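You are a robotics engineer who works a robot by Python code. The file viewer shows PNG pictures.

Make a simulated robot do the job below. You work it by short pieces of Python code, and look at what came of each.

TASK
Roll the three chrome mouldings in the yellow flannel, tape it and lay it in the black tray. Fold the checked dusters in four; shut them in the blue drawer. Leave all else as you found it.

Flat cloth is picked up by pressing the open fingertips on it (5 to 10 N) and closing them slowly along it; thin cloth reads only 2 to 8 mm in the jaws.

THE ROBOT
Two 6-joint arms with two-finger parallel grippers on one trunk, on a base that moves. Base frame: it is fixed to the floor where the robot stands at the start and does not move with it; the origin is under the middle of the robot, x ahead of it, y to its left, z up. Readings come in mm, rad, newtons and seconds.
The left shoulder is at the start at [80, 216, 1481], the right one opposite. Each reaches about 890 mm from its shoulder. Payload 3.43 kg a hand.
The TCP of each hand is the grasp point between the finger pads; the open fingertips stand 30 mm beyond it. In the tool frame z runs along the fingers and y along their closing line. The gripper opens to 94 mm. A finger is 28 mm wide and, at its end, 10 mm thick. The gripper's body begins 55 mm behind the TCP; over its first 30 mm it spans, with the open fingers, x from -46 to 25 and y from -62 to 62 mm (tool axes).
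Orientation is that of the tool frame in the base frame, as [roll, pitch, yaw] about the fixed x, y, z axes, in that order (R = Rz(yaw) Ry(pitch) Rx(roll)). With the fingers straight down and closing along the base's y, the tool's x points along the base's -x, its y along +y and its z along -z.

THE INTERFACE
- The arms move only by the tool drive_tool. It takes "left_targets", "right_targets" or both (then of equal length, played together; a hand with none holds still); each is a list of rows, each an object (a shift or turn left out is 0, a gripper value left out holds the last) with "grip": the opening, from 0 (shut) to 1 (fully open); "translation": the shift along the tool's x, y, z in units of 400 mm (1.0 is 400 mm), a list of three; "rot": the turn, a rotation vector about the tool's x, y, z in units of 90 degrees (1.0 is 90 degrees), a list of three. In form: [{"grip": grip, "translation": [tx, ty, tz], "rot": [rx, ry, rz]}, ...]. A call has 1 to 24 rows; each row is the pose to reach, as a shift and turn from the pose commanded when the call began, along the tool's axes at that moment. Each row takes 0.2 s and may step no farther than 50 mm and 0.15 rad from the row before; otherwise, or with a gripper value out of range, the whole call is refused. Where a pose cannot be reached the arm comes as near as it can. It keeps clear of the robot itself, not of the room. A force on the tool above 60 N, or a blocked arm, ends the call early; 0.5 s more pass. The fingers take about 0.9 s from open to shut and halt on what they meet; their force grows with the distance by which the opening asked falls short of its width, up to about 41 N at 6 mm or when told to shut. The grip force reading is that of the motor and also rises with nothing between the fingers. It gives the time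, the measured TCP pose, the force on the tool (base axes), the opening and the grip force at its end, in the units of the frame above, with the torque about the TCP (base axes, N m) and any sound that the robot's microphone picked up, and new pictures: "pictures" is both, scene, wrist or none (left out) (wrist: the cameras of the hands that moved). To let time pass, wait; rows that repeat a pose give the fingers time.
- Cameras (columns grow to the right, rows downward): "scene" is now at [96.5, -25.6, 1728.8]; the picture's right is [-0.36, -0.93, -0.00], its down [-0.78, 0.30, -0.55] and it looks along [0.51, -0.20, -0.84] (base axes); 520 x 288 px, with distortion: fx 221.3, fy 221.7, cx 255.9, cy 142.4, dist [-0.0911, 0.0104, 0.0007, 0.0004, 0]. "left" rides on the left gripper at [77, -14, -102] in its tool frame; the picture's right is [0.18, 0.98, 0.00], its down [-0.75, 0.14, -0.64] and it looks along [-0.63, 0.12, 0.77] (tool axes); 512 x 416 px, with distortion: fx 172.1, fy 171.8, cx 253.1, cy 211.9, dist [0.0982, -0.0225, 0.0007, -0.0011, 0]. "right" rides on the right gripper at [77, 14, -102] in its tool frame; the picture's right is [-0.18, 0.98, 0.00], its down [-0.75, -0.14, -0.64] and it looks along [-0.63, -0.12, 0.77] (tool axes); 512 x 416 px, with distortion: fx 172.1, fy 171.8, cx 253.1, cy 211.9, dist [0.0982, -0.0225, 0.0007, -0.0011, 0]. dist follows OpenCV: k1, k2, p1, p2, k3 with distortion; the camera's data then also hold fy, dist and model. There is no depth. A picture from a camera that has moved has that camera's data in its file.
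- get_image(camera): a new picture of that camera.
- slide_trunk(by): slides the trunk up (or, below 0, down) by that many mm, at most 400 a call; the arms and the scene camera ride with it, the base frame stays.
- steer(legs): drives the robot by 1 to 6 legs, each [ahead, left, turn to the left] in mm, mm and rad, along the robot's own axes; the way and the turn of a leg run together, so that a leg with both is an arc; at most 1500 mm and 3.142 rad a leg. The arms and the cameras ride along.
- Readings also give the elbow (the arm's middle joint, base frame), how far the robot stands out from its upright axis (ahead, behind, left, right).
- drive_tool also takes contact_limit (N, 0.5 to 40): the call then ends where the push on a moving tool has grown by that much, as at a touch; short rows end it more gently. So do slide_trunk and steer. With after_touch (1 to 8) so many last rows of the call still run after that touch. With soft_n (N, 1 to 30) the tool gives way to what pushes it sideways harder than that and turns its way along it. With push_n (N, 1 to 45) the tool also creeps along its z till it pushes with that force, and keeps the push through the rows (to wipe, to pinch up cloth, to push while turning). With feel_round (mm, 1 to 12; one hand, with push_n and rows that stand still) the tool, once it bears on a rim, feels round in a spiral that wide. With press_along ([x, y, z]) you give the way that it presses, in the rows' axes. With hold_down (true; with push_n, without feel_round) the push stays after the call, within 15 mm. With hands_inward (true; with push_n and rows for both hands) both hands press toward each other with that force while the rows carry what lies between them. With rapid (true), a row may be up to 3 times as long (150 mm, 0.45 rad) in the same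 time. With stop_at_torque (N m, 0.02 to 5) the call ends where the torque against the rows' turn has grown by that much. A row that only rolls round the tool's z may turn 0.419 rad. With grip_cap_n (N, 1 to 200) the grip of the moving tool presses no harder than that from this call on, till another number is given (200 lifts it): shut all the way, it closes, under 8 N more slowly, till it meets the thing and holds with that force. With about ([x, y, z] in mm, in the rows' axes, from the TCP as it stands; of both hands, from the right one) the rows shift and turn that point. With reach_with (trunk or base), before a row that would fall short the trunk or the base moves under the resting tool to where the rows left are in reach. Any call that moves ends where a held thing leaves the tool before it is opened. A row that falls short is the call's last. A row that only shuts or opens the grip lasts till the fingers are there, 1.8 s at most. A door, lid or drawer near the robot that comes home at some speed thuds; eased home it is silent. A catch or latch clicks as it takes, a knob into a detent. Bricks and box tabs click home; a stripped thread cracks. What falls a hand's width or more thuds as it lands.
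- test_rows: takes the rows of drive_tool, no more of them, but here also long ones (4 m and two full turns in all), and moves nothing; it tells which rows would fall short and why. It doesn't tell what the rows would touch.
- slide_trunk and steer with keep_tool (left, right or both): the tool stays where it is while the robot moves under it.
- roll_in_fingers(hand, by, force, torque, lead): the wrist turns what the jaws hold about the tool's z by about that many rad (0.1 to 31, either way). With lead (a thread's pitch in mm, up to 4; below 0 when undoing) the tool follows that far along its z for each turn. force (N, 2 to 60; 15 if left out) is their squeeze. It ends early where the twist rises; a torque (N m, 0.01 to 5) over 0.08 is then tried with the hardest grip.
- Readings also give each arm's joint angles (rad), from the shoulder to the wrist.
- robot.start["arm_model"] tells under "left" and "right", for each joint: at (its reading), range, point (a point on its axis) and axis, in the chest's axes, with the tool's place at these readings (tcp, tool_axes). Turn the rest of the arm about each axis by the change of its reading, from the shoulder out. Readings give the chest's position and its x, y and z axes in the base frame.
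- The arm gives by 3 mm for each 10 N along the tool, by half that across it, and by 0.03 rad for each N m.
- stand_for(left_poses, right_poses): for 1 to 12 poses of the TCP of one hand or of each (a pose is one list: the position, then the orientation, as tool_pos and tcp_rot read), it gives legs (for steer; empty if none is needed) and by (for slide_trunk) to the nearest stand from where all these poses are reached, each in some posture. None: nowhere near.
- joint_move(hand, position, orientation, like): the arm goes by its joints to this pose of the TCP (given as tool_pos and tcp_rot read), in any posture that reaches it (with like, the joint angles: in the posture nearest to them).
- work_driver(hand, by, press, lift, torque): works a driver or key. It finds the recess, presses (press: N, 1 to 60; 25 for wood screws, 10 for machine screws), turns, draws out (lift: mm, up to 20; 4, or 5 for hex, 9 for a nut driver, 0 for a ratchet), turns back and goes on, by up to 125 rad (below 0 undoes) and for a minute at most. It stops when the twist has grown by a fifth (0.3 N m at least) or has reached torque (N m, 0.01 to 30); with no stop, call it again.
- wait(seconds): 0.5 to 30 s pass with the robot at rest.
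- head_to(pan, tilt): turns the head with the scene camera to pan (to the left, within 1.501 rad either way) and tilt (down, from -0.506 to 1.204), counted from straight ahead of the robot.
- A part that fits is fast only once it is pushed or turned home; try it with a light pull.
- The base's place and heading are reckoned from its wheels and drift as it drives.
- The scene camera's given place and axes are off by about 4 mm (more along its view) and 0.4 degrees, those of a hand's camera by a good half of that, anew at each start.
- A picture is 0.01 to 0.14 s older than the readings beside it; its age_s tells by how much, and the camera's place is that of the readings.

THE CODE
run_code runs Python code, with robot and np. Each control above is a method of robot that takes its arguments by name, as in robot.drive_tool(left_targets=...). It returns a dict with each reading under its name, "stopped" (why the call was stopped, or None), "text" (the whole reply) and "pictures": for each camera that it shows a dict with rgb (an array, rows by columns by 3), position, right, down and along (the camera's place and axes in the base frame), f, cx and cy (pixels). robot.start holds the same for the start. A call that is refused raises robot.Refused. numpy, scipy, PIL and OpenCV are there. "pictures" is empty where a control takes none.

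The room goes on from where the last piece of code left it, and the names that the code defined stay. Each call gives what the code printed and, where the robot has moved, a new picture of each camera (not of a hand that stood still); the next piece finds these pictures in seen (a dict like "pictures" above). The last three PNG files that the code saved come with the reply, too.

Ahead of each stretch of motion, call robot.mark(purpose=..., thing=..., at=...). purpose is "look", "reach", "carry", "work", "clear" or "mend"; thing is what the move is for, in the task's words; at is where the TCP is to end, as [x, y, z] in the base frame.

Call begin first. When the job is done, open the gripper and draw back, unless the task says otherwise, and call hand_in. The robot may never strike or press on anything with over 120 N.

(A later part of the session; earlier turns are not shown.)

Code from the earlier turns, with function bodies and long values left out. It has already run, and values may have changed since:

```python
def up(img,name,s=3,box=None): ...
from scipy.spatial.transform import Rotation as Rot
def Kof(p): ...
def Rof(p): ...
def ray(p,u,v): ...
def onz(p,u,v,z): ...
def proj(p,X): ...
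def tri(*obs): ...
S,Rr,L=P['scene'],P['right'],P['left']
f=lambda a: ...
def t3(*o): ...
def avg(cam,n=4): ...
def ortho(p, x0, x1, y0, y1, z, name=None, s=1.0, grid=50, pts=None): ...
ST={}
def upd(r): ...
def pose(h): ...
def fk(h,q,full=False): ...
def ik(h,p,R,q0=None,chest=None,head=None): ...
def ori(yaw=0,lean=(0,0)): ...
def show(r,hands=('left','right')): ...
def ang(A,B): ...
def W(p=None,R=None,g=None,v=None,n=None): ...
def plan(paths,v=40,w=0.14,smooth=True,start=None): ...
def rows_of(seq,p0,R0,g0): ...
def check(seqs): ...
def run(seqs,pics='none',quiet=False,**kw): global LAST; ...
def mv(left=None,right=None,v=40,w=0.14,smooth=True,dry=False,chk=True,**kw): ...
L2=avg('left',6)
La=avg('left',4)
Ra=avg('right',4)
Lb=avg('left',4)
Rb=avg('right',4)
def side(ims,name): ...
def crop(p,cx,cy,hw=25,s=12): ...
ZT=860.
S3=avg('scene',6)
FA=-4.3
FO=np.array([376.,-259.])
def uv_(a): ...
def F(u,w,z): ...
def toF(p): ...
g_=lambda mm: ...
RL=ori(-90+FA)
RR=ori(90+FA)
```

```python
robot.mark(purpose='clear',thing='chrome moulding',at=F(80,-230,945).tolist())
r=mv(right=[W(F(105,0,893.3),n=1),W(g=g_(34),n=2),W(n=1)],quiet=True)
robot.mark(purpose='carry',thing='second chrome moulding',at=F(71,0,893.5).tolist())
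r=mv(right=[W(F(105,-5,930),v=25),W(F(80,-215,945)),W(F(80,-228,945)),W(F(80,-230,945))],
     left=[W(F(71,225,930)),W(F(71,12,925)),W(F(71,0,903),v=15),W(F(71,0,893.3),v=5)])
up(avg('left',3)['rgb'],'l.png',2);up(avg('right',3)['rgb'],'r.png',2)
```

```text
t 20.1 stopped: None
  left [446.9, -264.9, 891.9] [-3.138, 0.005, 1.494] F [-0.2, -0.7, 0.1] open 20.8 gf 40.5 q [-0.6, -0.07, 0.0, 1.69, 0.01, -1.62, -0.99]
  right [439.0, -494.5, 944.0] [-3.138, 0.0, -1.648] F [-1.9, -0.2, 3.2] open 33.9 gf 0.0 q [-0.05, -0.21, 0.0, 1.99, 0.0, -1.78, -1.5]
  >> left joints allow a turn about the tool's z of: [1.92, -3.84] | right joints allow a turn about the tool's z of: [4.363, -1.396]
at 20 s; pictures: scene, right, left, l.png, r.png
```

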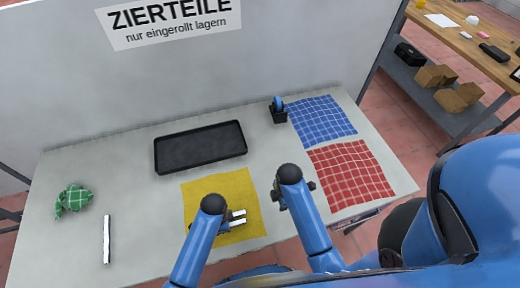

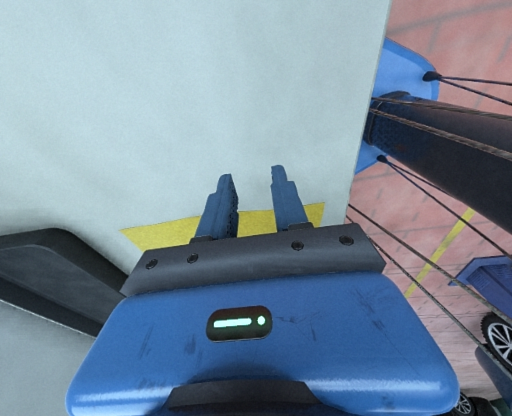

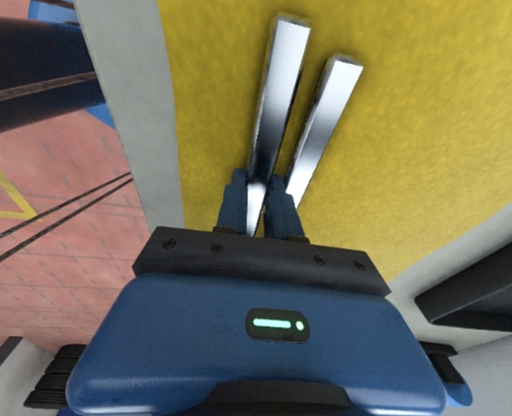

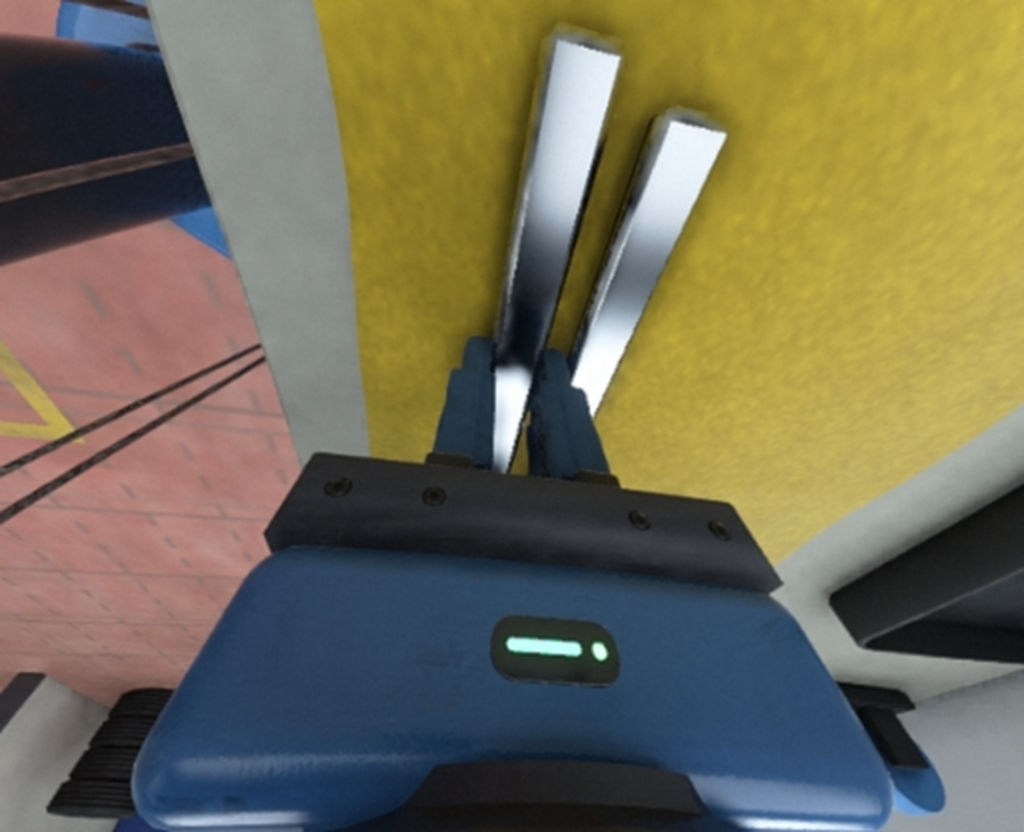

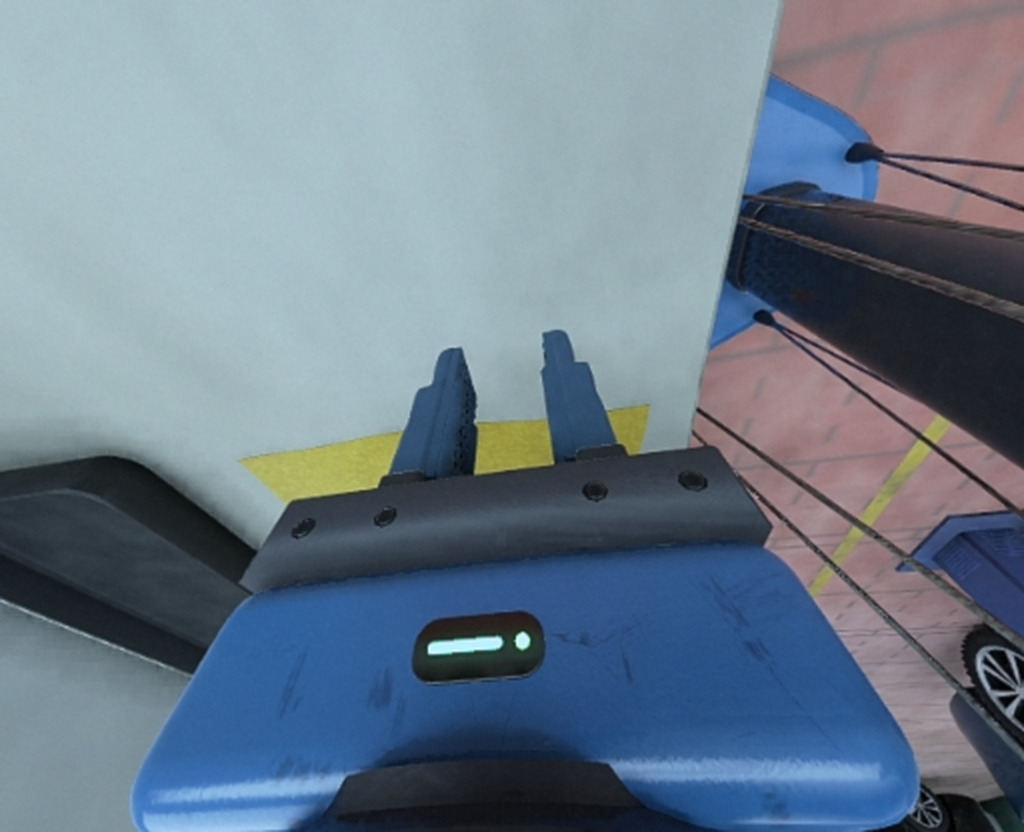

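```python
def orthoF(p,u0,u1,w0,w1,z,name=None,s=3,grid=20,O=None,A=None):
    O=FO if O is None else np.array(O,float);A=FA if A is None else A
    T=Rot.from_euler('z',A,degrees=True).as_matrix()
    q=dict(p);q['position']=T.T@(np.array(p['position'])-np.r_[O,0])
    for k in('right','down','along'): q[k]=T.T@np.array(p[k])
    return ortho(q,u0,u1,w0,w1,z,name,s,grid)
Lc=avg('left',3);Sc=avg('scene',5)
orthoF(Lc,-20,180,-60,170,871,'l.png',s=4)
orthoF(Sc,-50,320,-180,180,871,'s.png',s=2.5)
```

```text
at 20 s; pictures: l.png, s.png
```

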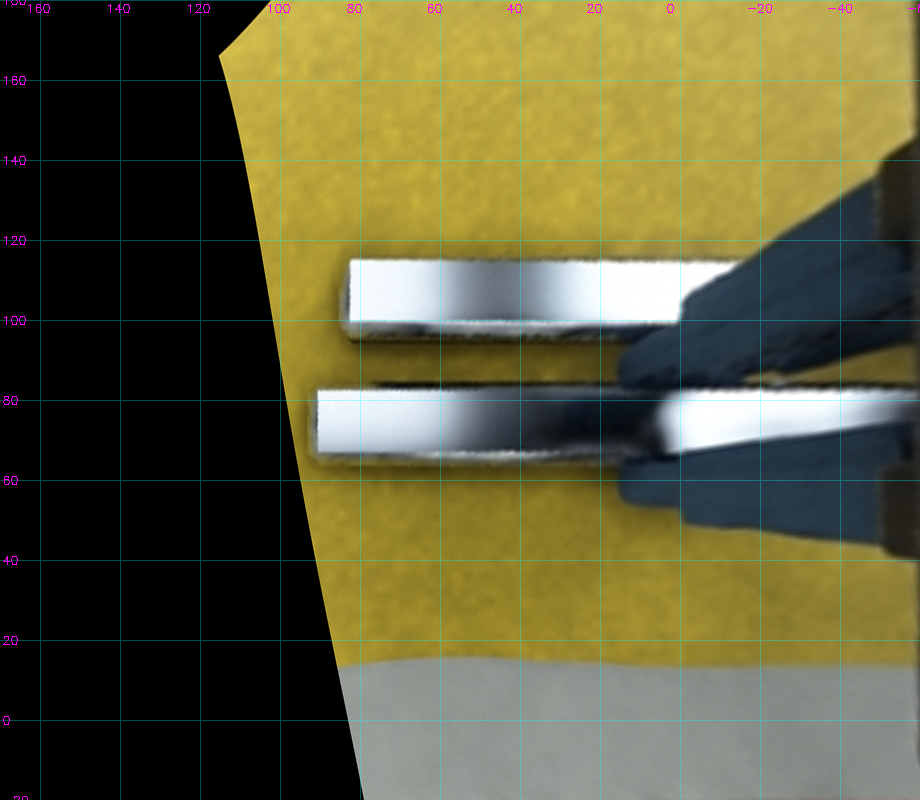

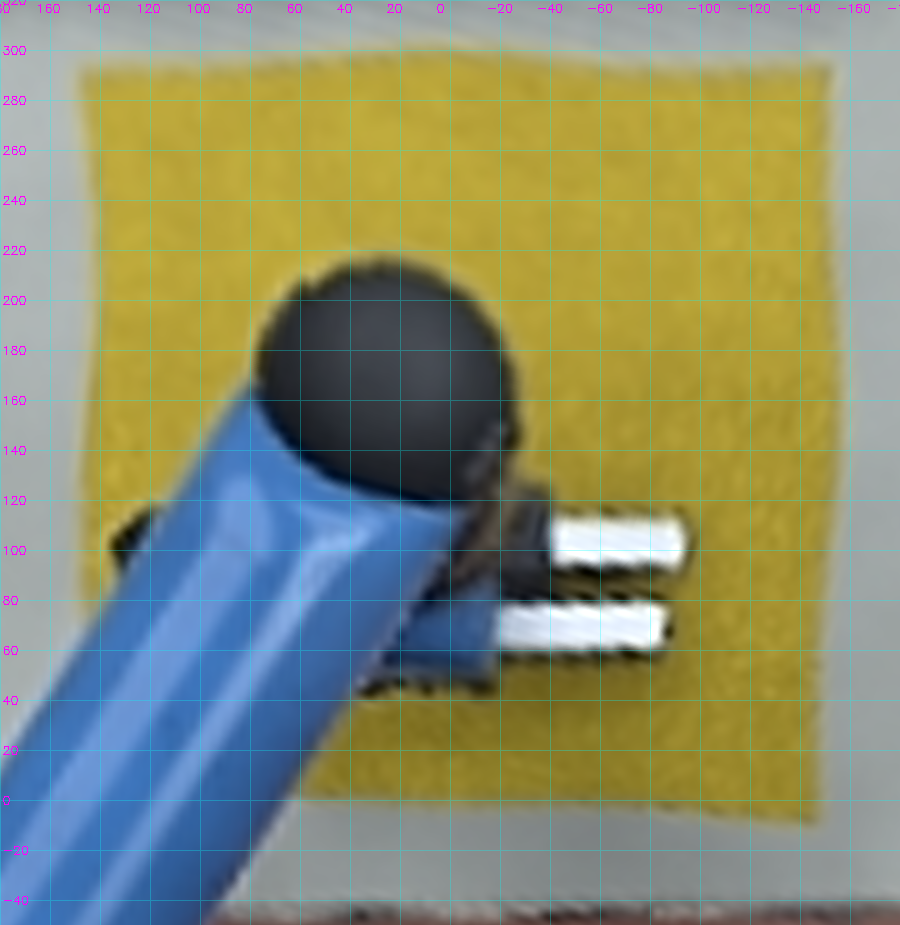

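```python
robot.mark(purpose='work',thing='chrome mouldings, gather side by side',at=F(88,-2,893).tolist())
r=mv(left=[W(F(69.5,0,892.5),g=g_(28),n=2),W(n=1),W(F(69.5,0,908),v=16),W(F(88,-2,908),g=g_(70),n=3),W(n=1),W(F(88,-2,893),v=8),W(g=g_(44),n=5),W(n=1)],smooth=False)
up(avg('left',2)['rgb'],'l.png',2)
```

```text
t 24.7 stopped: None
  left [463.9, -267.3, 893.2] [-3.142, -0.002, 1.494] F [0.7, 0.2, 0.7] open 44.2 gf 0.4 q [-0.58, -0.02, 0.0, 1.65, -0.0, -1.63, -1.01]
  >> left joints allow a turn about the tool's z of: [1.92, -4.014]
at 25 s; pictures: scene, left, l.png
```

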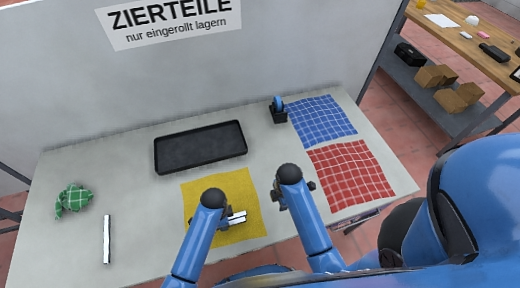

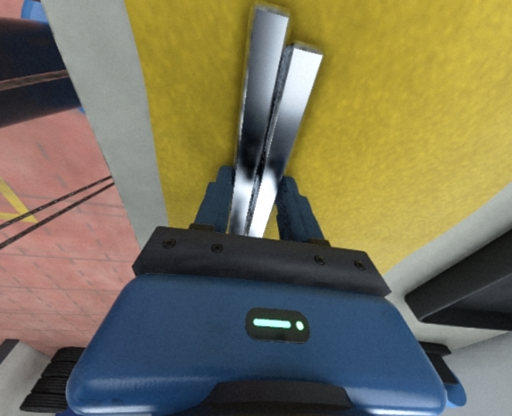

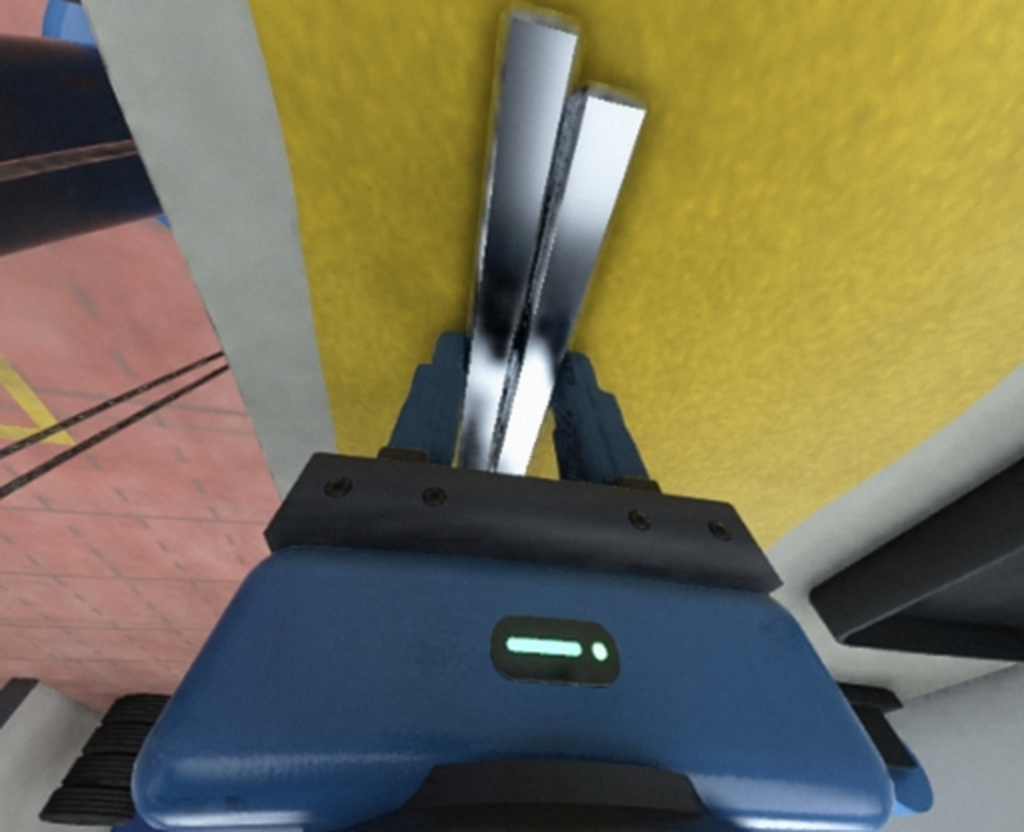

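```python
robot.mark(purpose='reach',thing='third chrome moulding',at=[552,172,891])
r=mv(left=[W(g=g_(52),n=1),W(F(88,0,935),v=25),W([550,160,945],ori(-1.2)),W([552,172,935])])
Ld=avg('left',3);ortho(Ld,430,680,110,240,870,'l.png',s=4,grid=20)
```

```text
t 29.0 stopped: None
  left [551.3, 172.0, 933.7] [-3.138, 0.003, 3.121] F [1.3, -0.3, 0.5] open 51.8 gf 0.0 q [0.63, 0.22, 0.0, 1.48, 0.0, -1.7, -0.59]
  >> left joints allow a turn about the tool's z of: [2.269, -3.491]
at 29 s; pictures: scene, left, l.png
```

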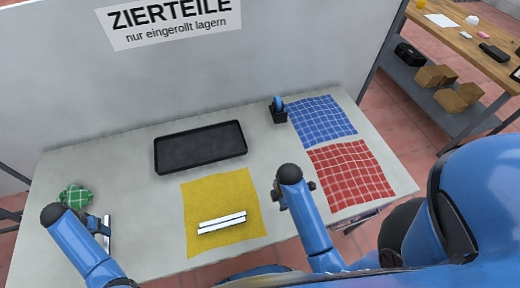

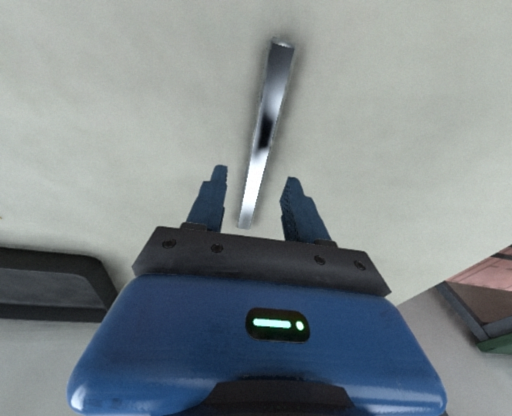

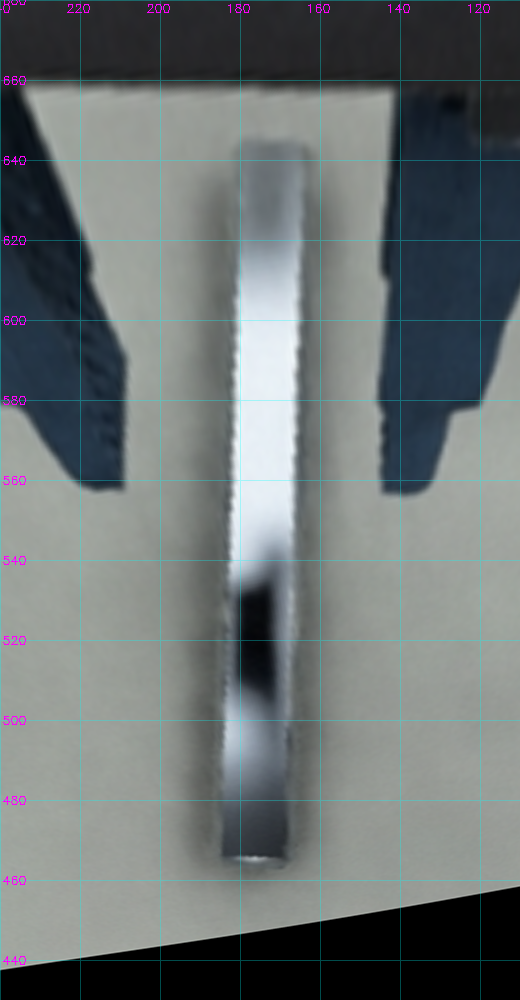

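```python
r=mv(left=[W([555,171.5,900],ori(-1.4),v=25),W([555,171.5,891.3],v=5),W(g=0,n=4),W(n=1)])
assert 17<r['left_opening']<24
robot.mark(purpose='carry',thing='third chrome moulding',at=F(88,-2,903).tolist())
r=mv(left=[W([553,168,930],v=25),W(F(88,10,935),RL),W(F(88,-2,914),v=15),W(F(88,-2,904),v=4)])
up(avg('left',2)['rgb'],'l.png',2)
```

```text
t 32.0 stopped: None
  left [555.5, 171.8, 890.8] [-3.142, -0.005, 3.121] F [-0.4, 0.1, 1.1] open 20.8 gf 40.2 q [0.62, 0.24, 0.0, 1.32, -0.0, -1.56, -0.58]
  >> left joints allow a turn about the tool's z of: [2.269, -3.491]
t 36.2 stopped: None
  left [461.3, -267.7, 904.6] [3.138, 0.002, 1.491] F [-0.2, -1.0, 2.2] open 20.8 gf 40.3 q [-0.58, -0.04, 0.0, 1.7, -0.0, -1.66, -1.01]
  >> left joints allow a turn about the tool's z of: [1.92, -4.014]
at 36 s; pictures: scene, left, l.png
```

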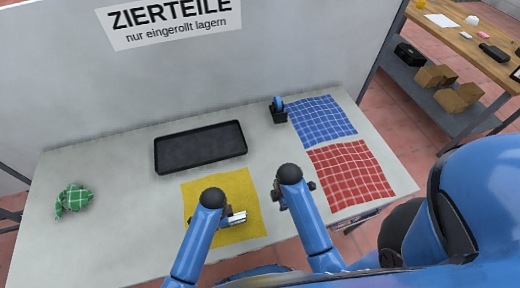

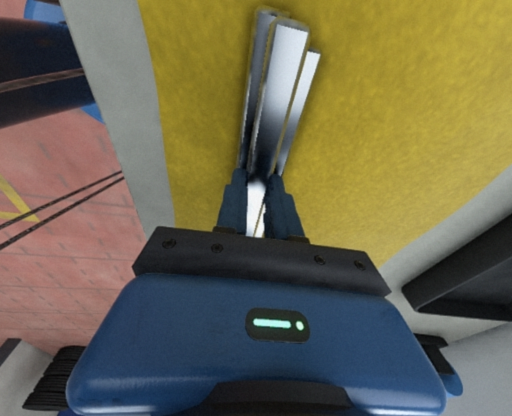

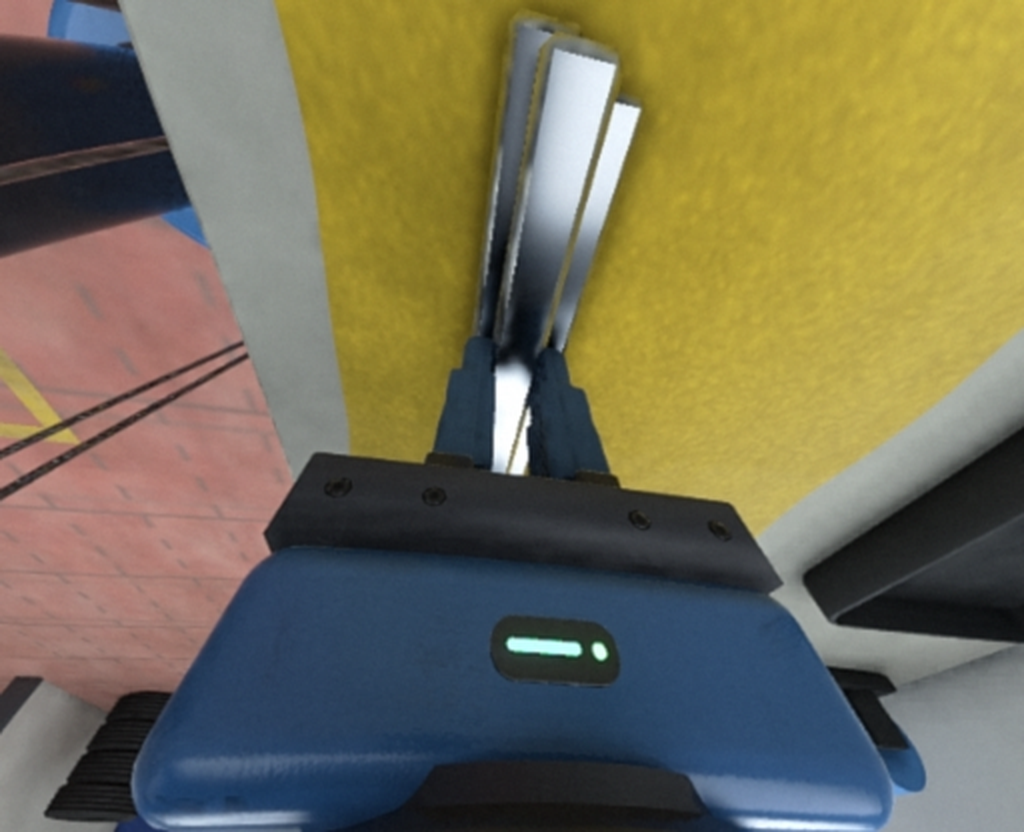

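```python
robot.mark(purpose='clear',thing='third chrome moulding',at=F(88,0,935).tolist())
r=mv(left=[W(F(88,-2,903.6),RL,n=1),W(g=g_(34),n=2),W(n=1)],quiet=True)
R0=ori(FA)
robot.mark(purpose='reach',thing='yellow flannel, near corners',at=F(0,122,895).tolist())
r=mv(left=[W(F(88,2,940),v=25),W(F(0,122,935),R0,g_(40)),W(F(0,122,920))],right=[W(F(75,-222,944)),W(F(0,-122,935),R0,g_(40)),W(F(0,-122,920))])
Le=avg('left',3);Re=avg('right',3)
side([orthoF(Le,-60,140,20,190,861,'l.png',s=4),orthoF(Re,-60,140,-190,-20,861,'r.png',s=4)],'tmp.png')
import os;os.remove('tmp.png')
```

```text
t 40.8 stopped: None
  left [385.1, -137.5, 920.6] [3.138, 0.002, 3.066] F [0.6, 0.1, 1.3] open 39.7 gf 0.0 q [-0.31, -0.4, 0.0, 2.06, -0.0, -1.67, 0.29]
  right [366.7, -380.6, 919.6] [-3.14, 0.002, 3.068] F [-0.9, -1.3, 1.8] open 39.7 gf 0.1 q [-0.55, -0.34, 0.0, 2.02, -0.0, -1.68, 0.56]
  >> left joints allow a turn about the tool's z of: [3.316, -2.618] | right joints allow a turn about the tool's z of: [2.443, -3.491]
at 41 s; pictures: scene, right, left, l.png, r.png
```

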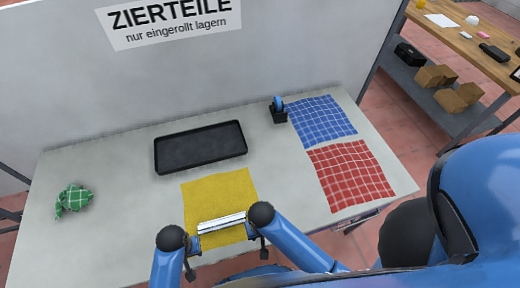

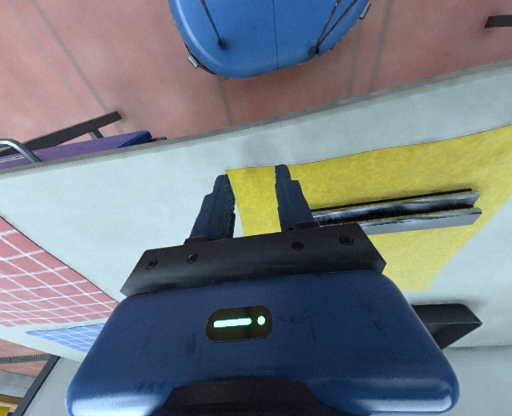

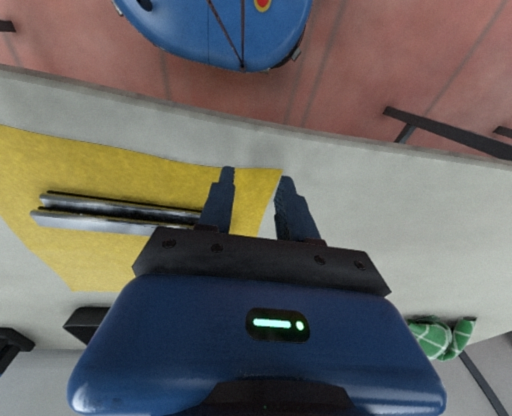

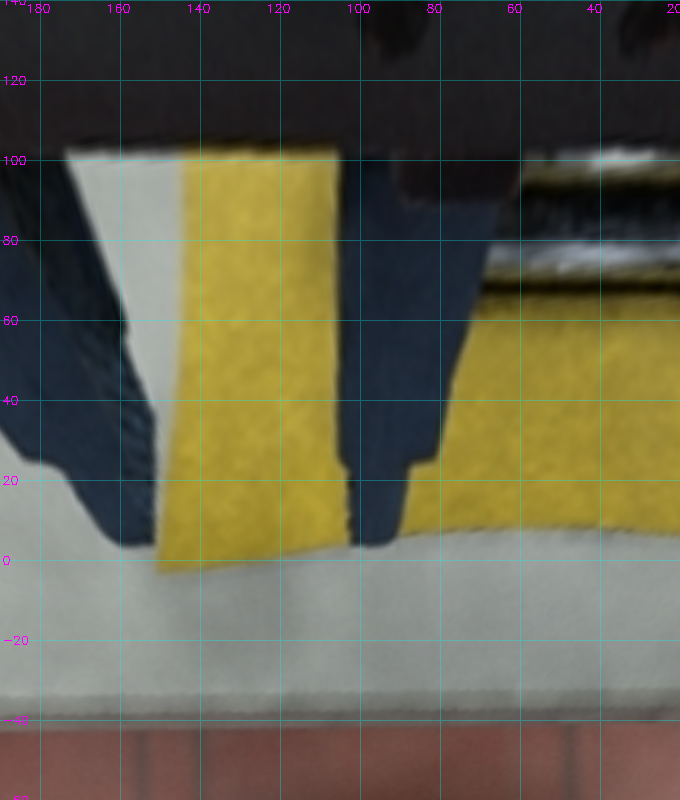

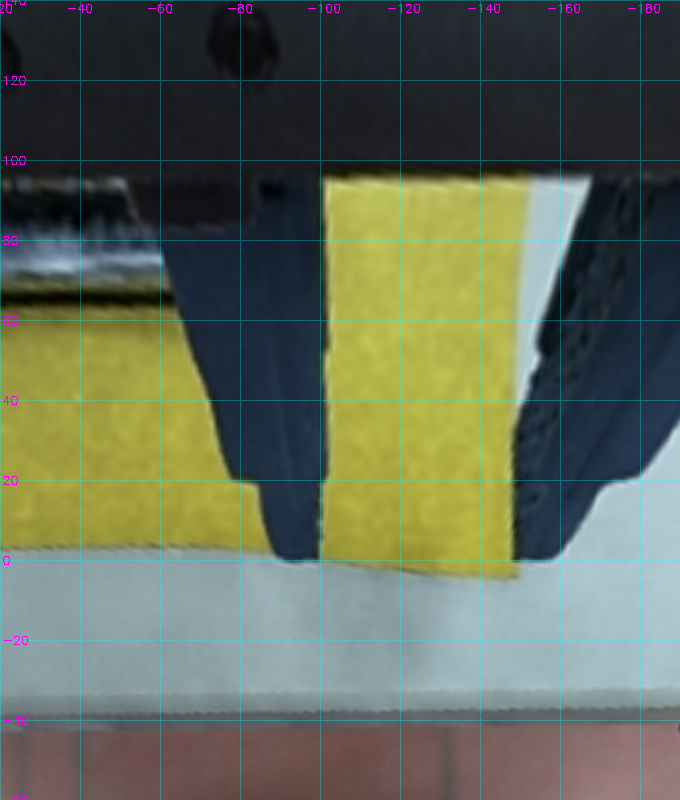

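```python
_avg=avg
def avg(cam,n=3):
    p=_avg(cam,n)
    if cam=='left':
        p['position']=np.array(p['position'])+pose('left')[1]@np.array([3.2,-2.3,0])
    return p
def press_close(shift,push=8,n=8,still=3,hold=2):
    """shift: {hand: base-frame vector by which the TCP moves while shutting}"""
    paths={}
    for h,d in shift.items():
        p,R=pose(h)
        paths[h]=[W(p,n=still),W(p+np.array(d),g=0,n=n),W(n=hold)]
    return run(plan(paths,smooth=False),push_n=push)
robot.mark(purpose='reach',thing='yellow flannel, near corners',at=F(1,120,891).tolist())
r=mv(left=[W(F(1,120,893),v=14)],right=[W(F(1,-120,893),v=14)],quiet=True)
ew=F(0,1,0)-F(0,0,0);eu=F(1,0,0)-F(0,0,0)
robot.mark(purpose='work',thing='yellow flannel, pinch the near corners',at=F(1,104,890).tolist())
r=press_close({'left':-16*ew,'right':16*ew})
up(avg('left')['rgb'],'l.png',5,(150,100,370,260));up(avg('right')['rgb'],'r.png',5,(150,100,370,260))
```

```text
t 44.4 stopped: None
  left [384.9, -155.7, 890.9] [3.138, 0.007, 3.063] F [0.7, 1.5, 9.4] open 6.4 gf 22.4 q [-0.39, -0.37, 0.0, 1.95, -0.0, -1.58, 0.37]
  right [368.9, -362.8, 891.3] [3.138, 0.007, 3.072] F [-1.3, -1.3, 6.0] open 6.7 gf 20.0 q [-0.61, -0.3, 0.0, 1.91, -0.0, -1.59, 0.62]
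  >> left joints allow a turn about the tool's z of: [3.316, -2.618] | right joints allow a turn about the tool's z of: [2.269, -3.491]
at 44 s; pictures: scene, right, left, l.png, r.png
```

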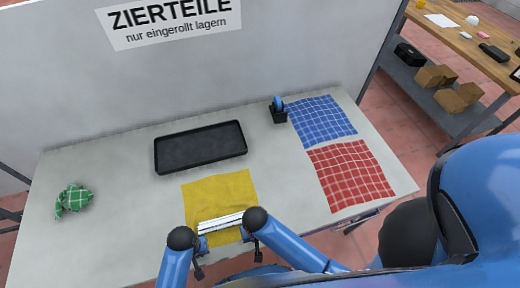

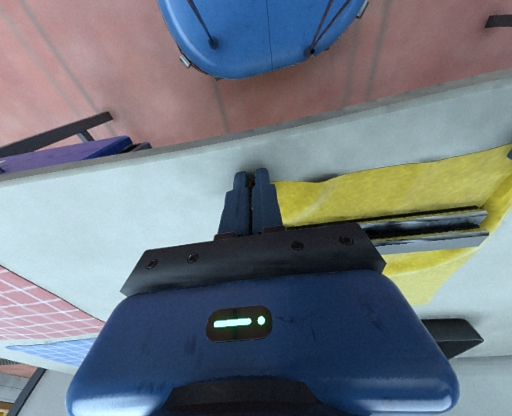

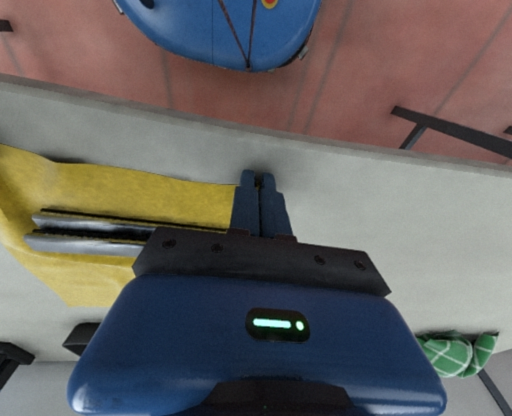

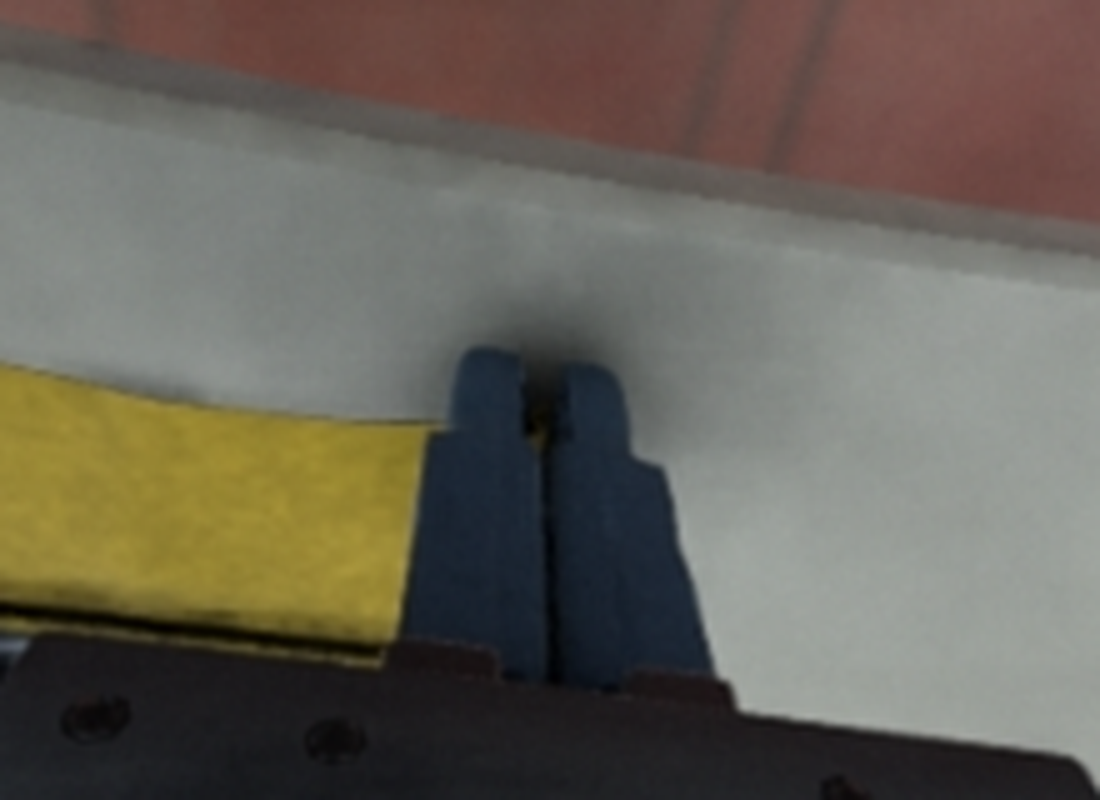

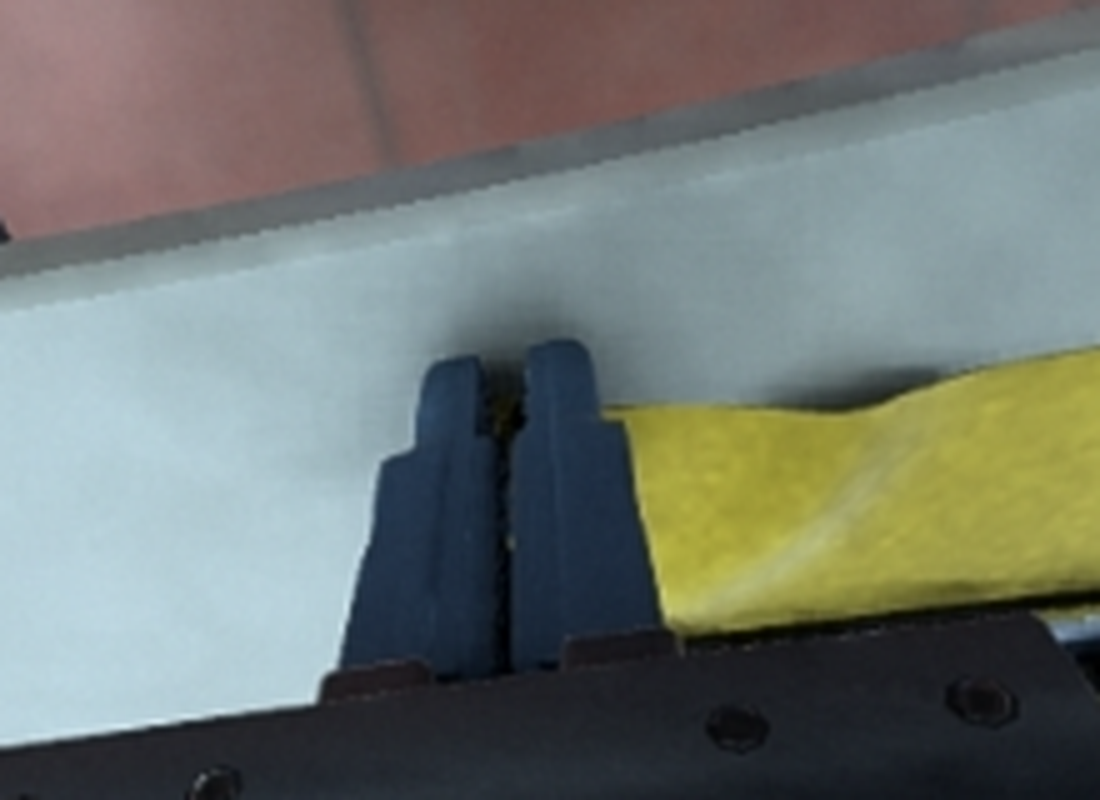

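```python
def tipW(tip,R,**k): return W(np.array(tip,float)-30*R[:,2],R,**k)
def arcF(pts,w,yaw,v=14):
    out=[]
    for u,dw,h,le in pts:
        R=ori(yaw,(le,FA))   # le>0: fingers point away from the robot
        out.append(tipW(F(u,np.sign(w)*(abs(w)+dw),ZT+h),R,v=v))
    return out
pts=[(3,1,10,0),(12,3,26,-6),(32,5,44,-14),(60,6,54,-23),(88,6,48,-32),(106,6,32,-38)]
robot.mark(purpose='work',thing='yellow flannel, turn the near flap over the mouldings',at=F(124,110,915).tolist())
r=mv(left=arcF(pts,104,FA),right=arcF(pts,-104,FA))
up(avg('left')['rgb'],'l.png',2);up(avg('right')['rgb'],'r.png',2);up(avg('scene')['rgb'],'s.png',7,(150,140,310,280))
```

```text
Traceback (most recent call last):
  File "code22", line 11, in <module>
    r=mv(left=arcF(pts,104,FA),right=arcF(pts,-104,FA))
  File "code6", line 75, in mv
    if not ok: raise RuntimeError(b.getvalue())
               ^^^^^^^^^^^^^^^^^^^^^^^^^^^^^^^^
RuntimeError: check left 14 rows; bad [(6, 3.2), (7, 12.9), (8, 21.6), (9, 27.6), (10, 32.1), (11, 34.8), (12, 32.0), (13, 24.6)] max joint step 0.21 end q [-0.17, 0.36, 0.0, 1.02, 0.11, -2.01, 0.18]
at 44 s; pictures: none, as the robot has not moved
```

```python
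def maxlean(h,tip,yaw,az,lim=70):
    best=0;q=ST[h+'_joint angles']
    for le in range(0,lim+1,2):
        R=ori(yaw,(le,az));q,e=ik(h,np.array(tip)-30*R[:,2],R,q0=q)
        if e>0.8: break
        best=le
    return best
for u,dw,h,le in pts: print(u,h,maxlean('left',F(u,110,ZT+h),FA,FA+180),maxlean('right',F(u,-110,ZT+h),FA,FA+180))
pts=[(3,1,10,0),(12,3,26,-5),(32,5,44,-10),(60,6,54,-13),(88,6,48,-17),(106,6,32,-22)]
mv(left=arcF(pts,104,FA),right=arcF(pts,-104,FA),dry=True)
```

```text
3 10 24 28
12 26 20 22
32 44 16 18
60 54 14 16
88 48 16 18
106 32 22 24
check left 14 rows; bad [] max joint step 0.1 end q [-0.2, 0.14, 0.0, 1.49, 0.07, -2.01, 0.2]
check right 14 rows; bad [] max joint step 0.1 end q [-0.32, 0.17, 0.0, 1.45, 0.14, -1.98, 0.37]
at 44 s; pictures: none, as the robot has not moved
```

```python
r=mv(left=arcF(pts,104,FA),right=arcF(pts,-104,FA))
up(avg('left')['rgb'],'l.png',2);up(avg('right')['rgb'],'r.png',2);up(avg('scene')['rgb'],'s.png',7,(150,140,310,280))
```

```text
t 47.7 stopped: None
  left [502.2, -157.9, 917.5] [-3.138, -0.391, 3.067] F [-1.4, 2.2, 4.9] open 6.4 gf 22.3 q [-0.19, 0.14, 0.0, 1.48, 0.08, -2.01, 0.2]
  right [485.5, -378.1, 918.4] [-3.138, -0.391, 3.061] F [-0.3, -1.2, 4.4] open 6.7 gf 19.5 q [-0.32, 0.18, 0.0, 1.44, 0.14, -1.99, 0.37]
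  >> left joints allow a turn about the tool's z of: [3.142, -2.793] | right joints allow a turn about the tool's z of: [2.618, -3.316]
at 48 s; pictures: scene, right, left, l.png, r.png, s.png
```

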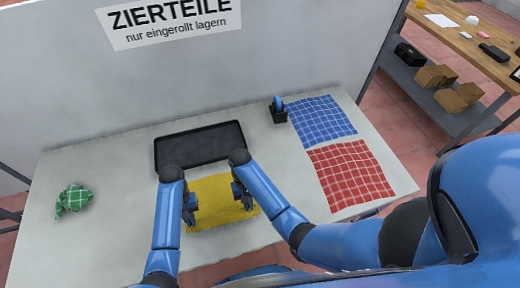

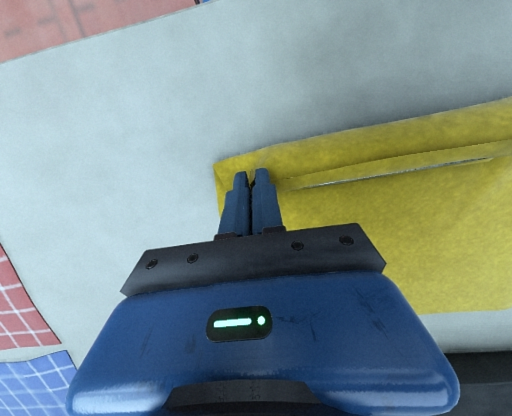

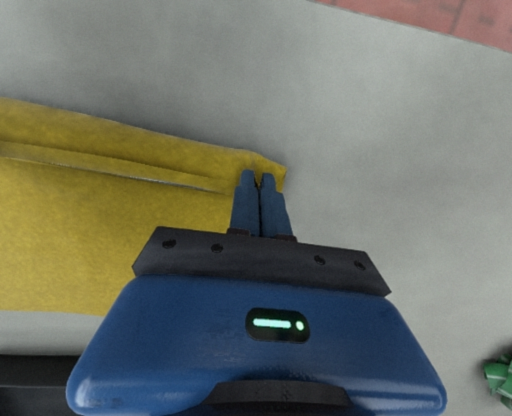

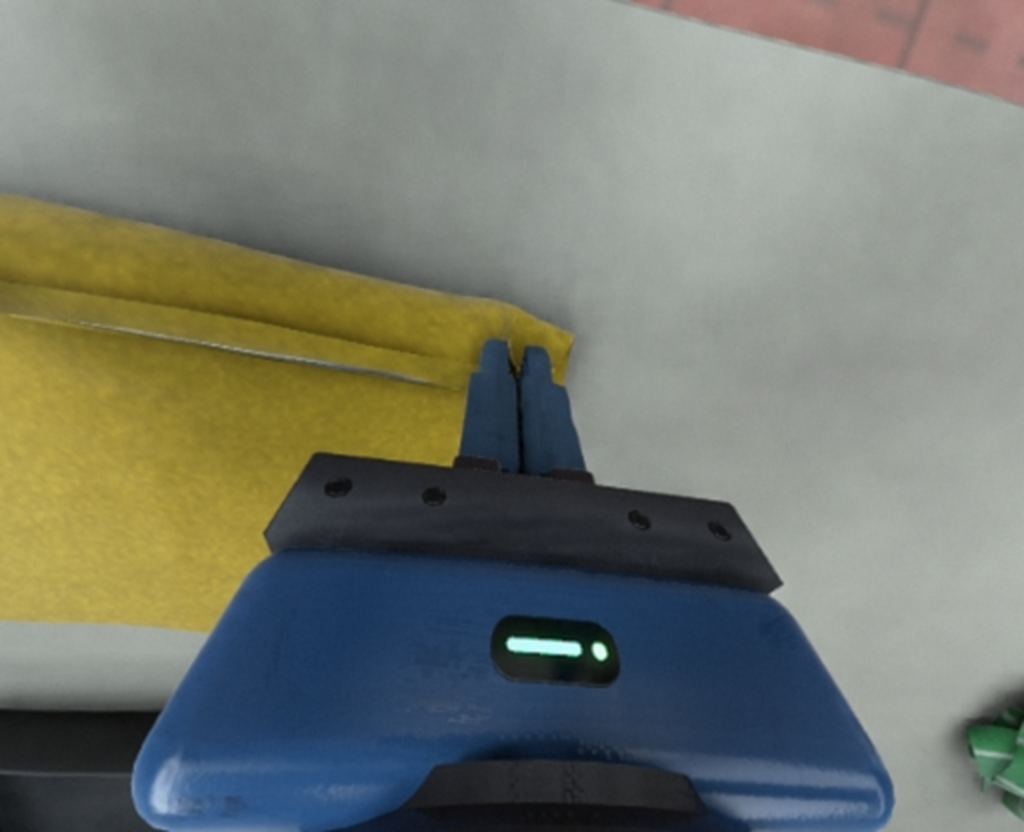

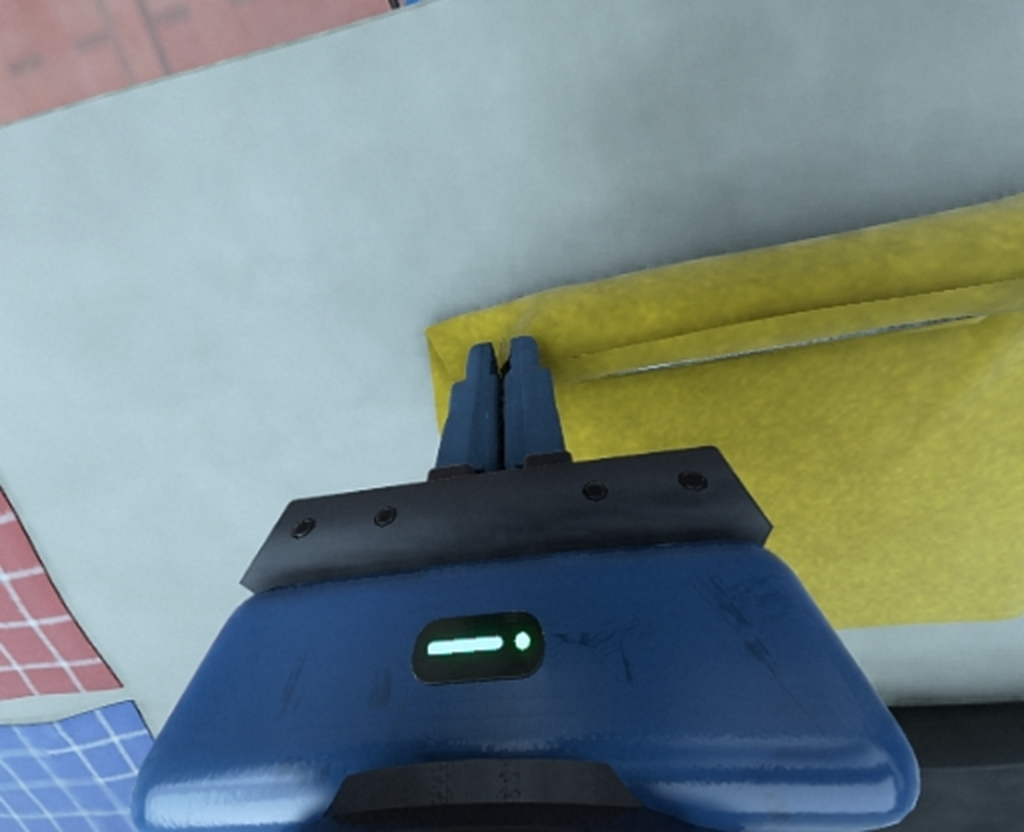

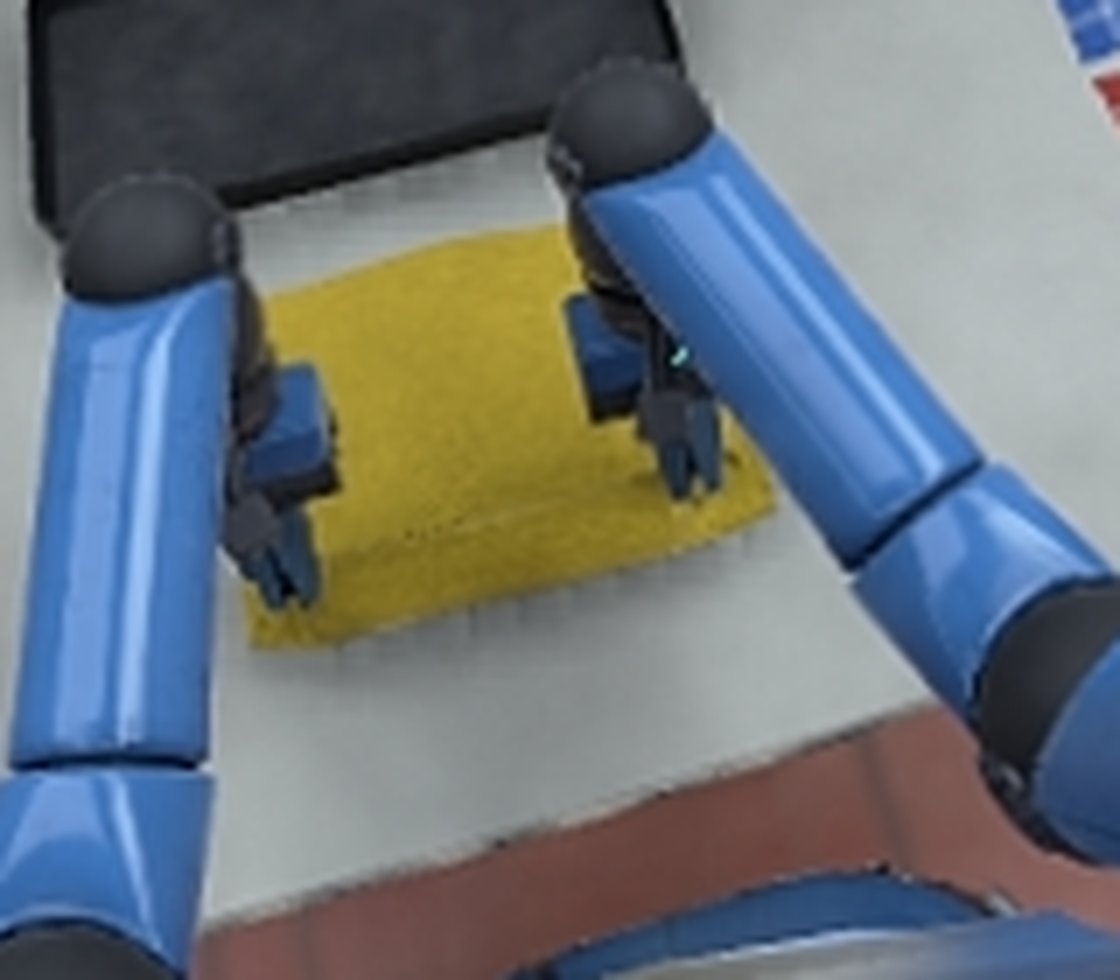

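```python
Lf=avg('left');Rf=avg('right')
side([orthoF(Lf,40,200,-140,170,875,s=3.5)],'tmp.png');os.remove('tmp.png')
orthoF(Lf,40,200,-140,170,875,'l.png',s=4);orthoF(Rf,40,200,-170,140,875,'r.png',s=4)
up(Rf['rgb'],'s.png',5,(200,80,512,250))
```

```text
at 48 s; pictures: l.png, r.png, s.png
```

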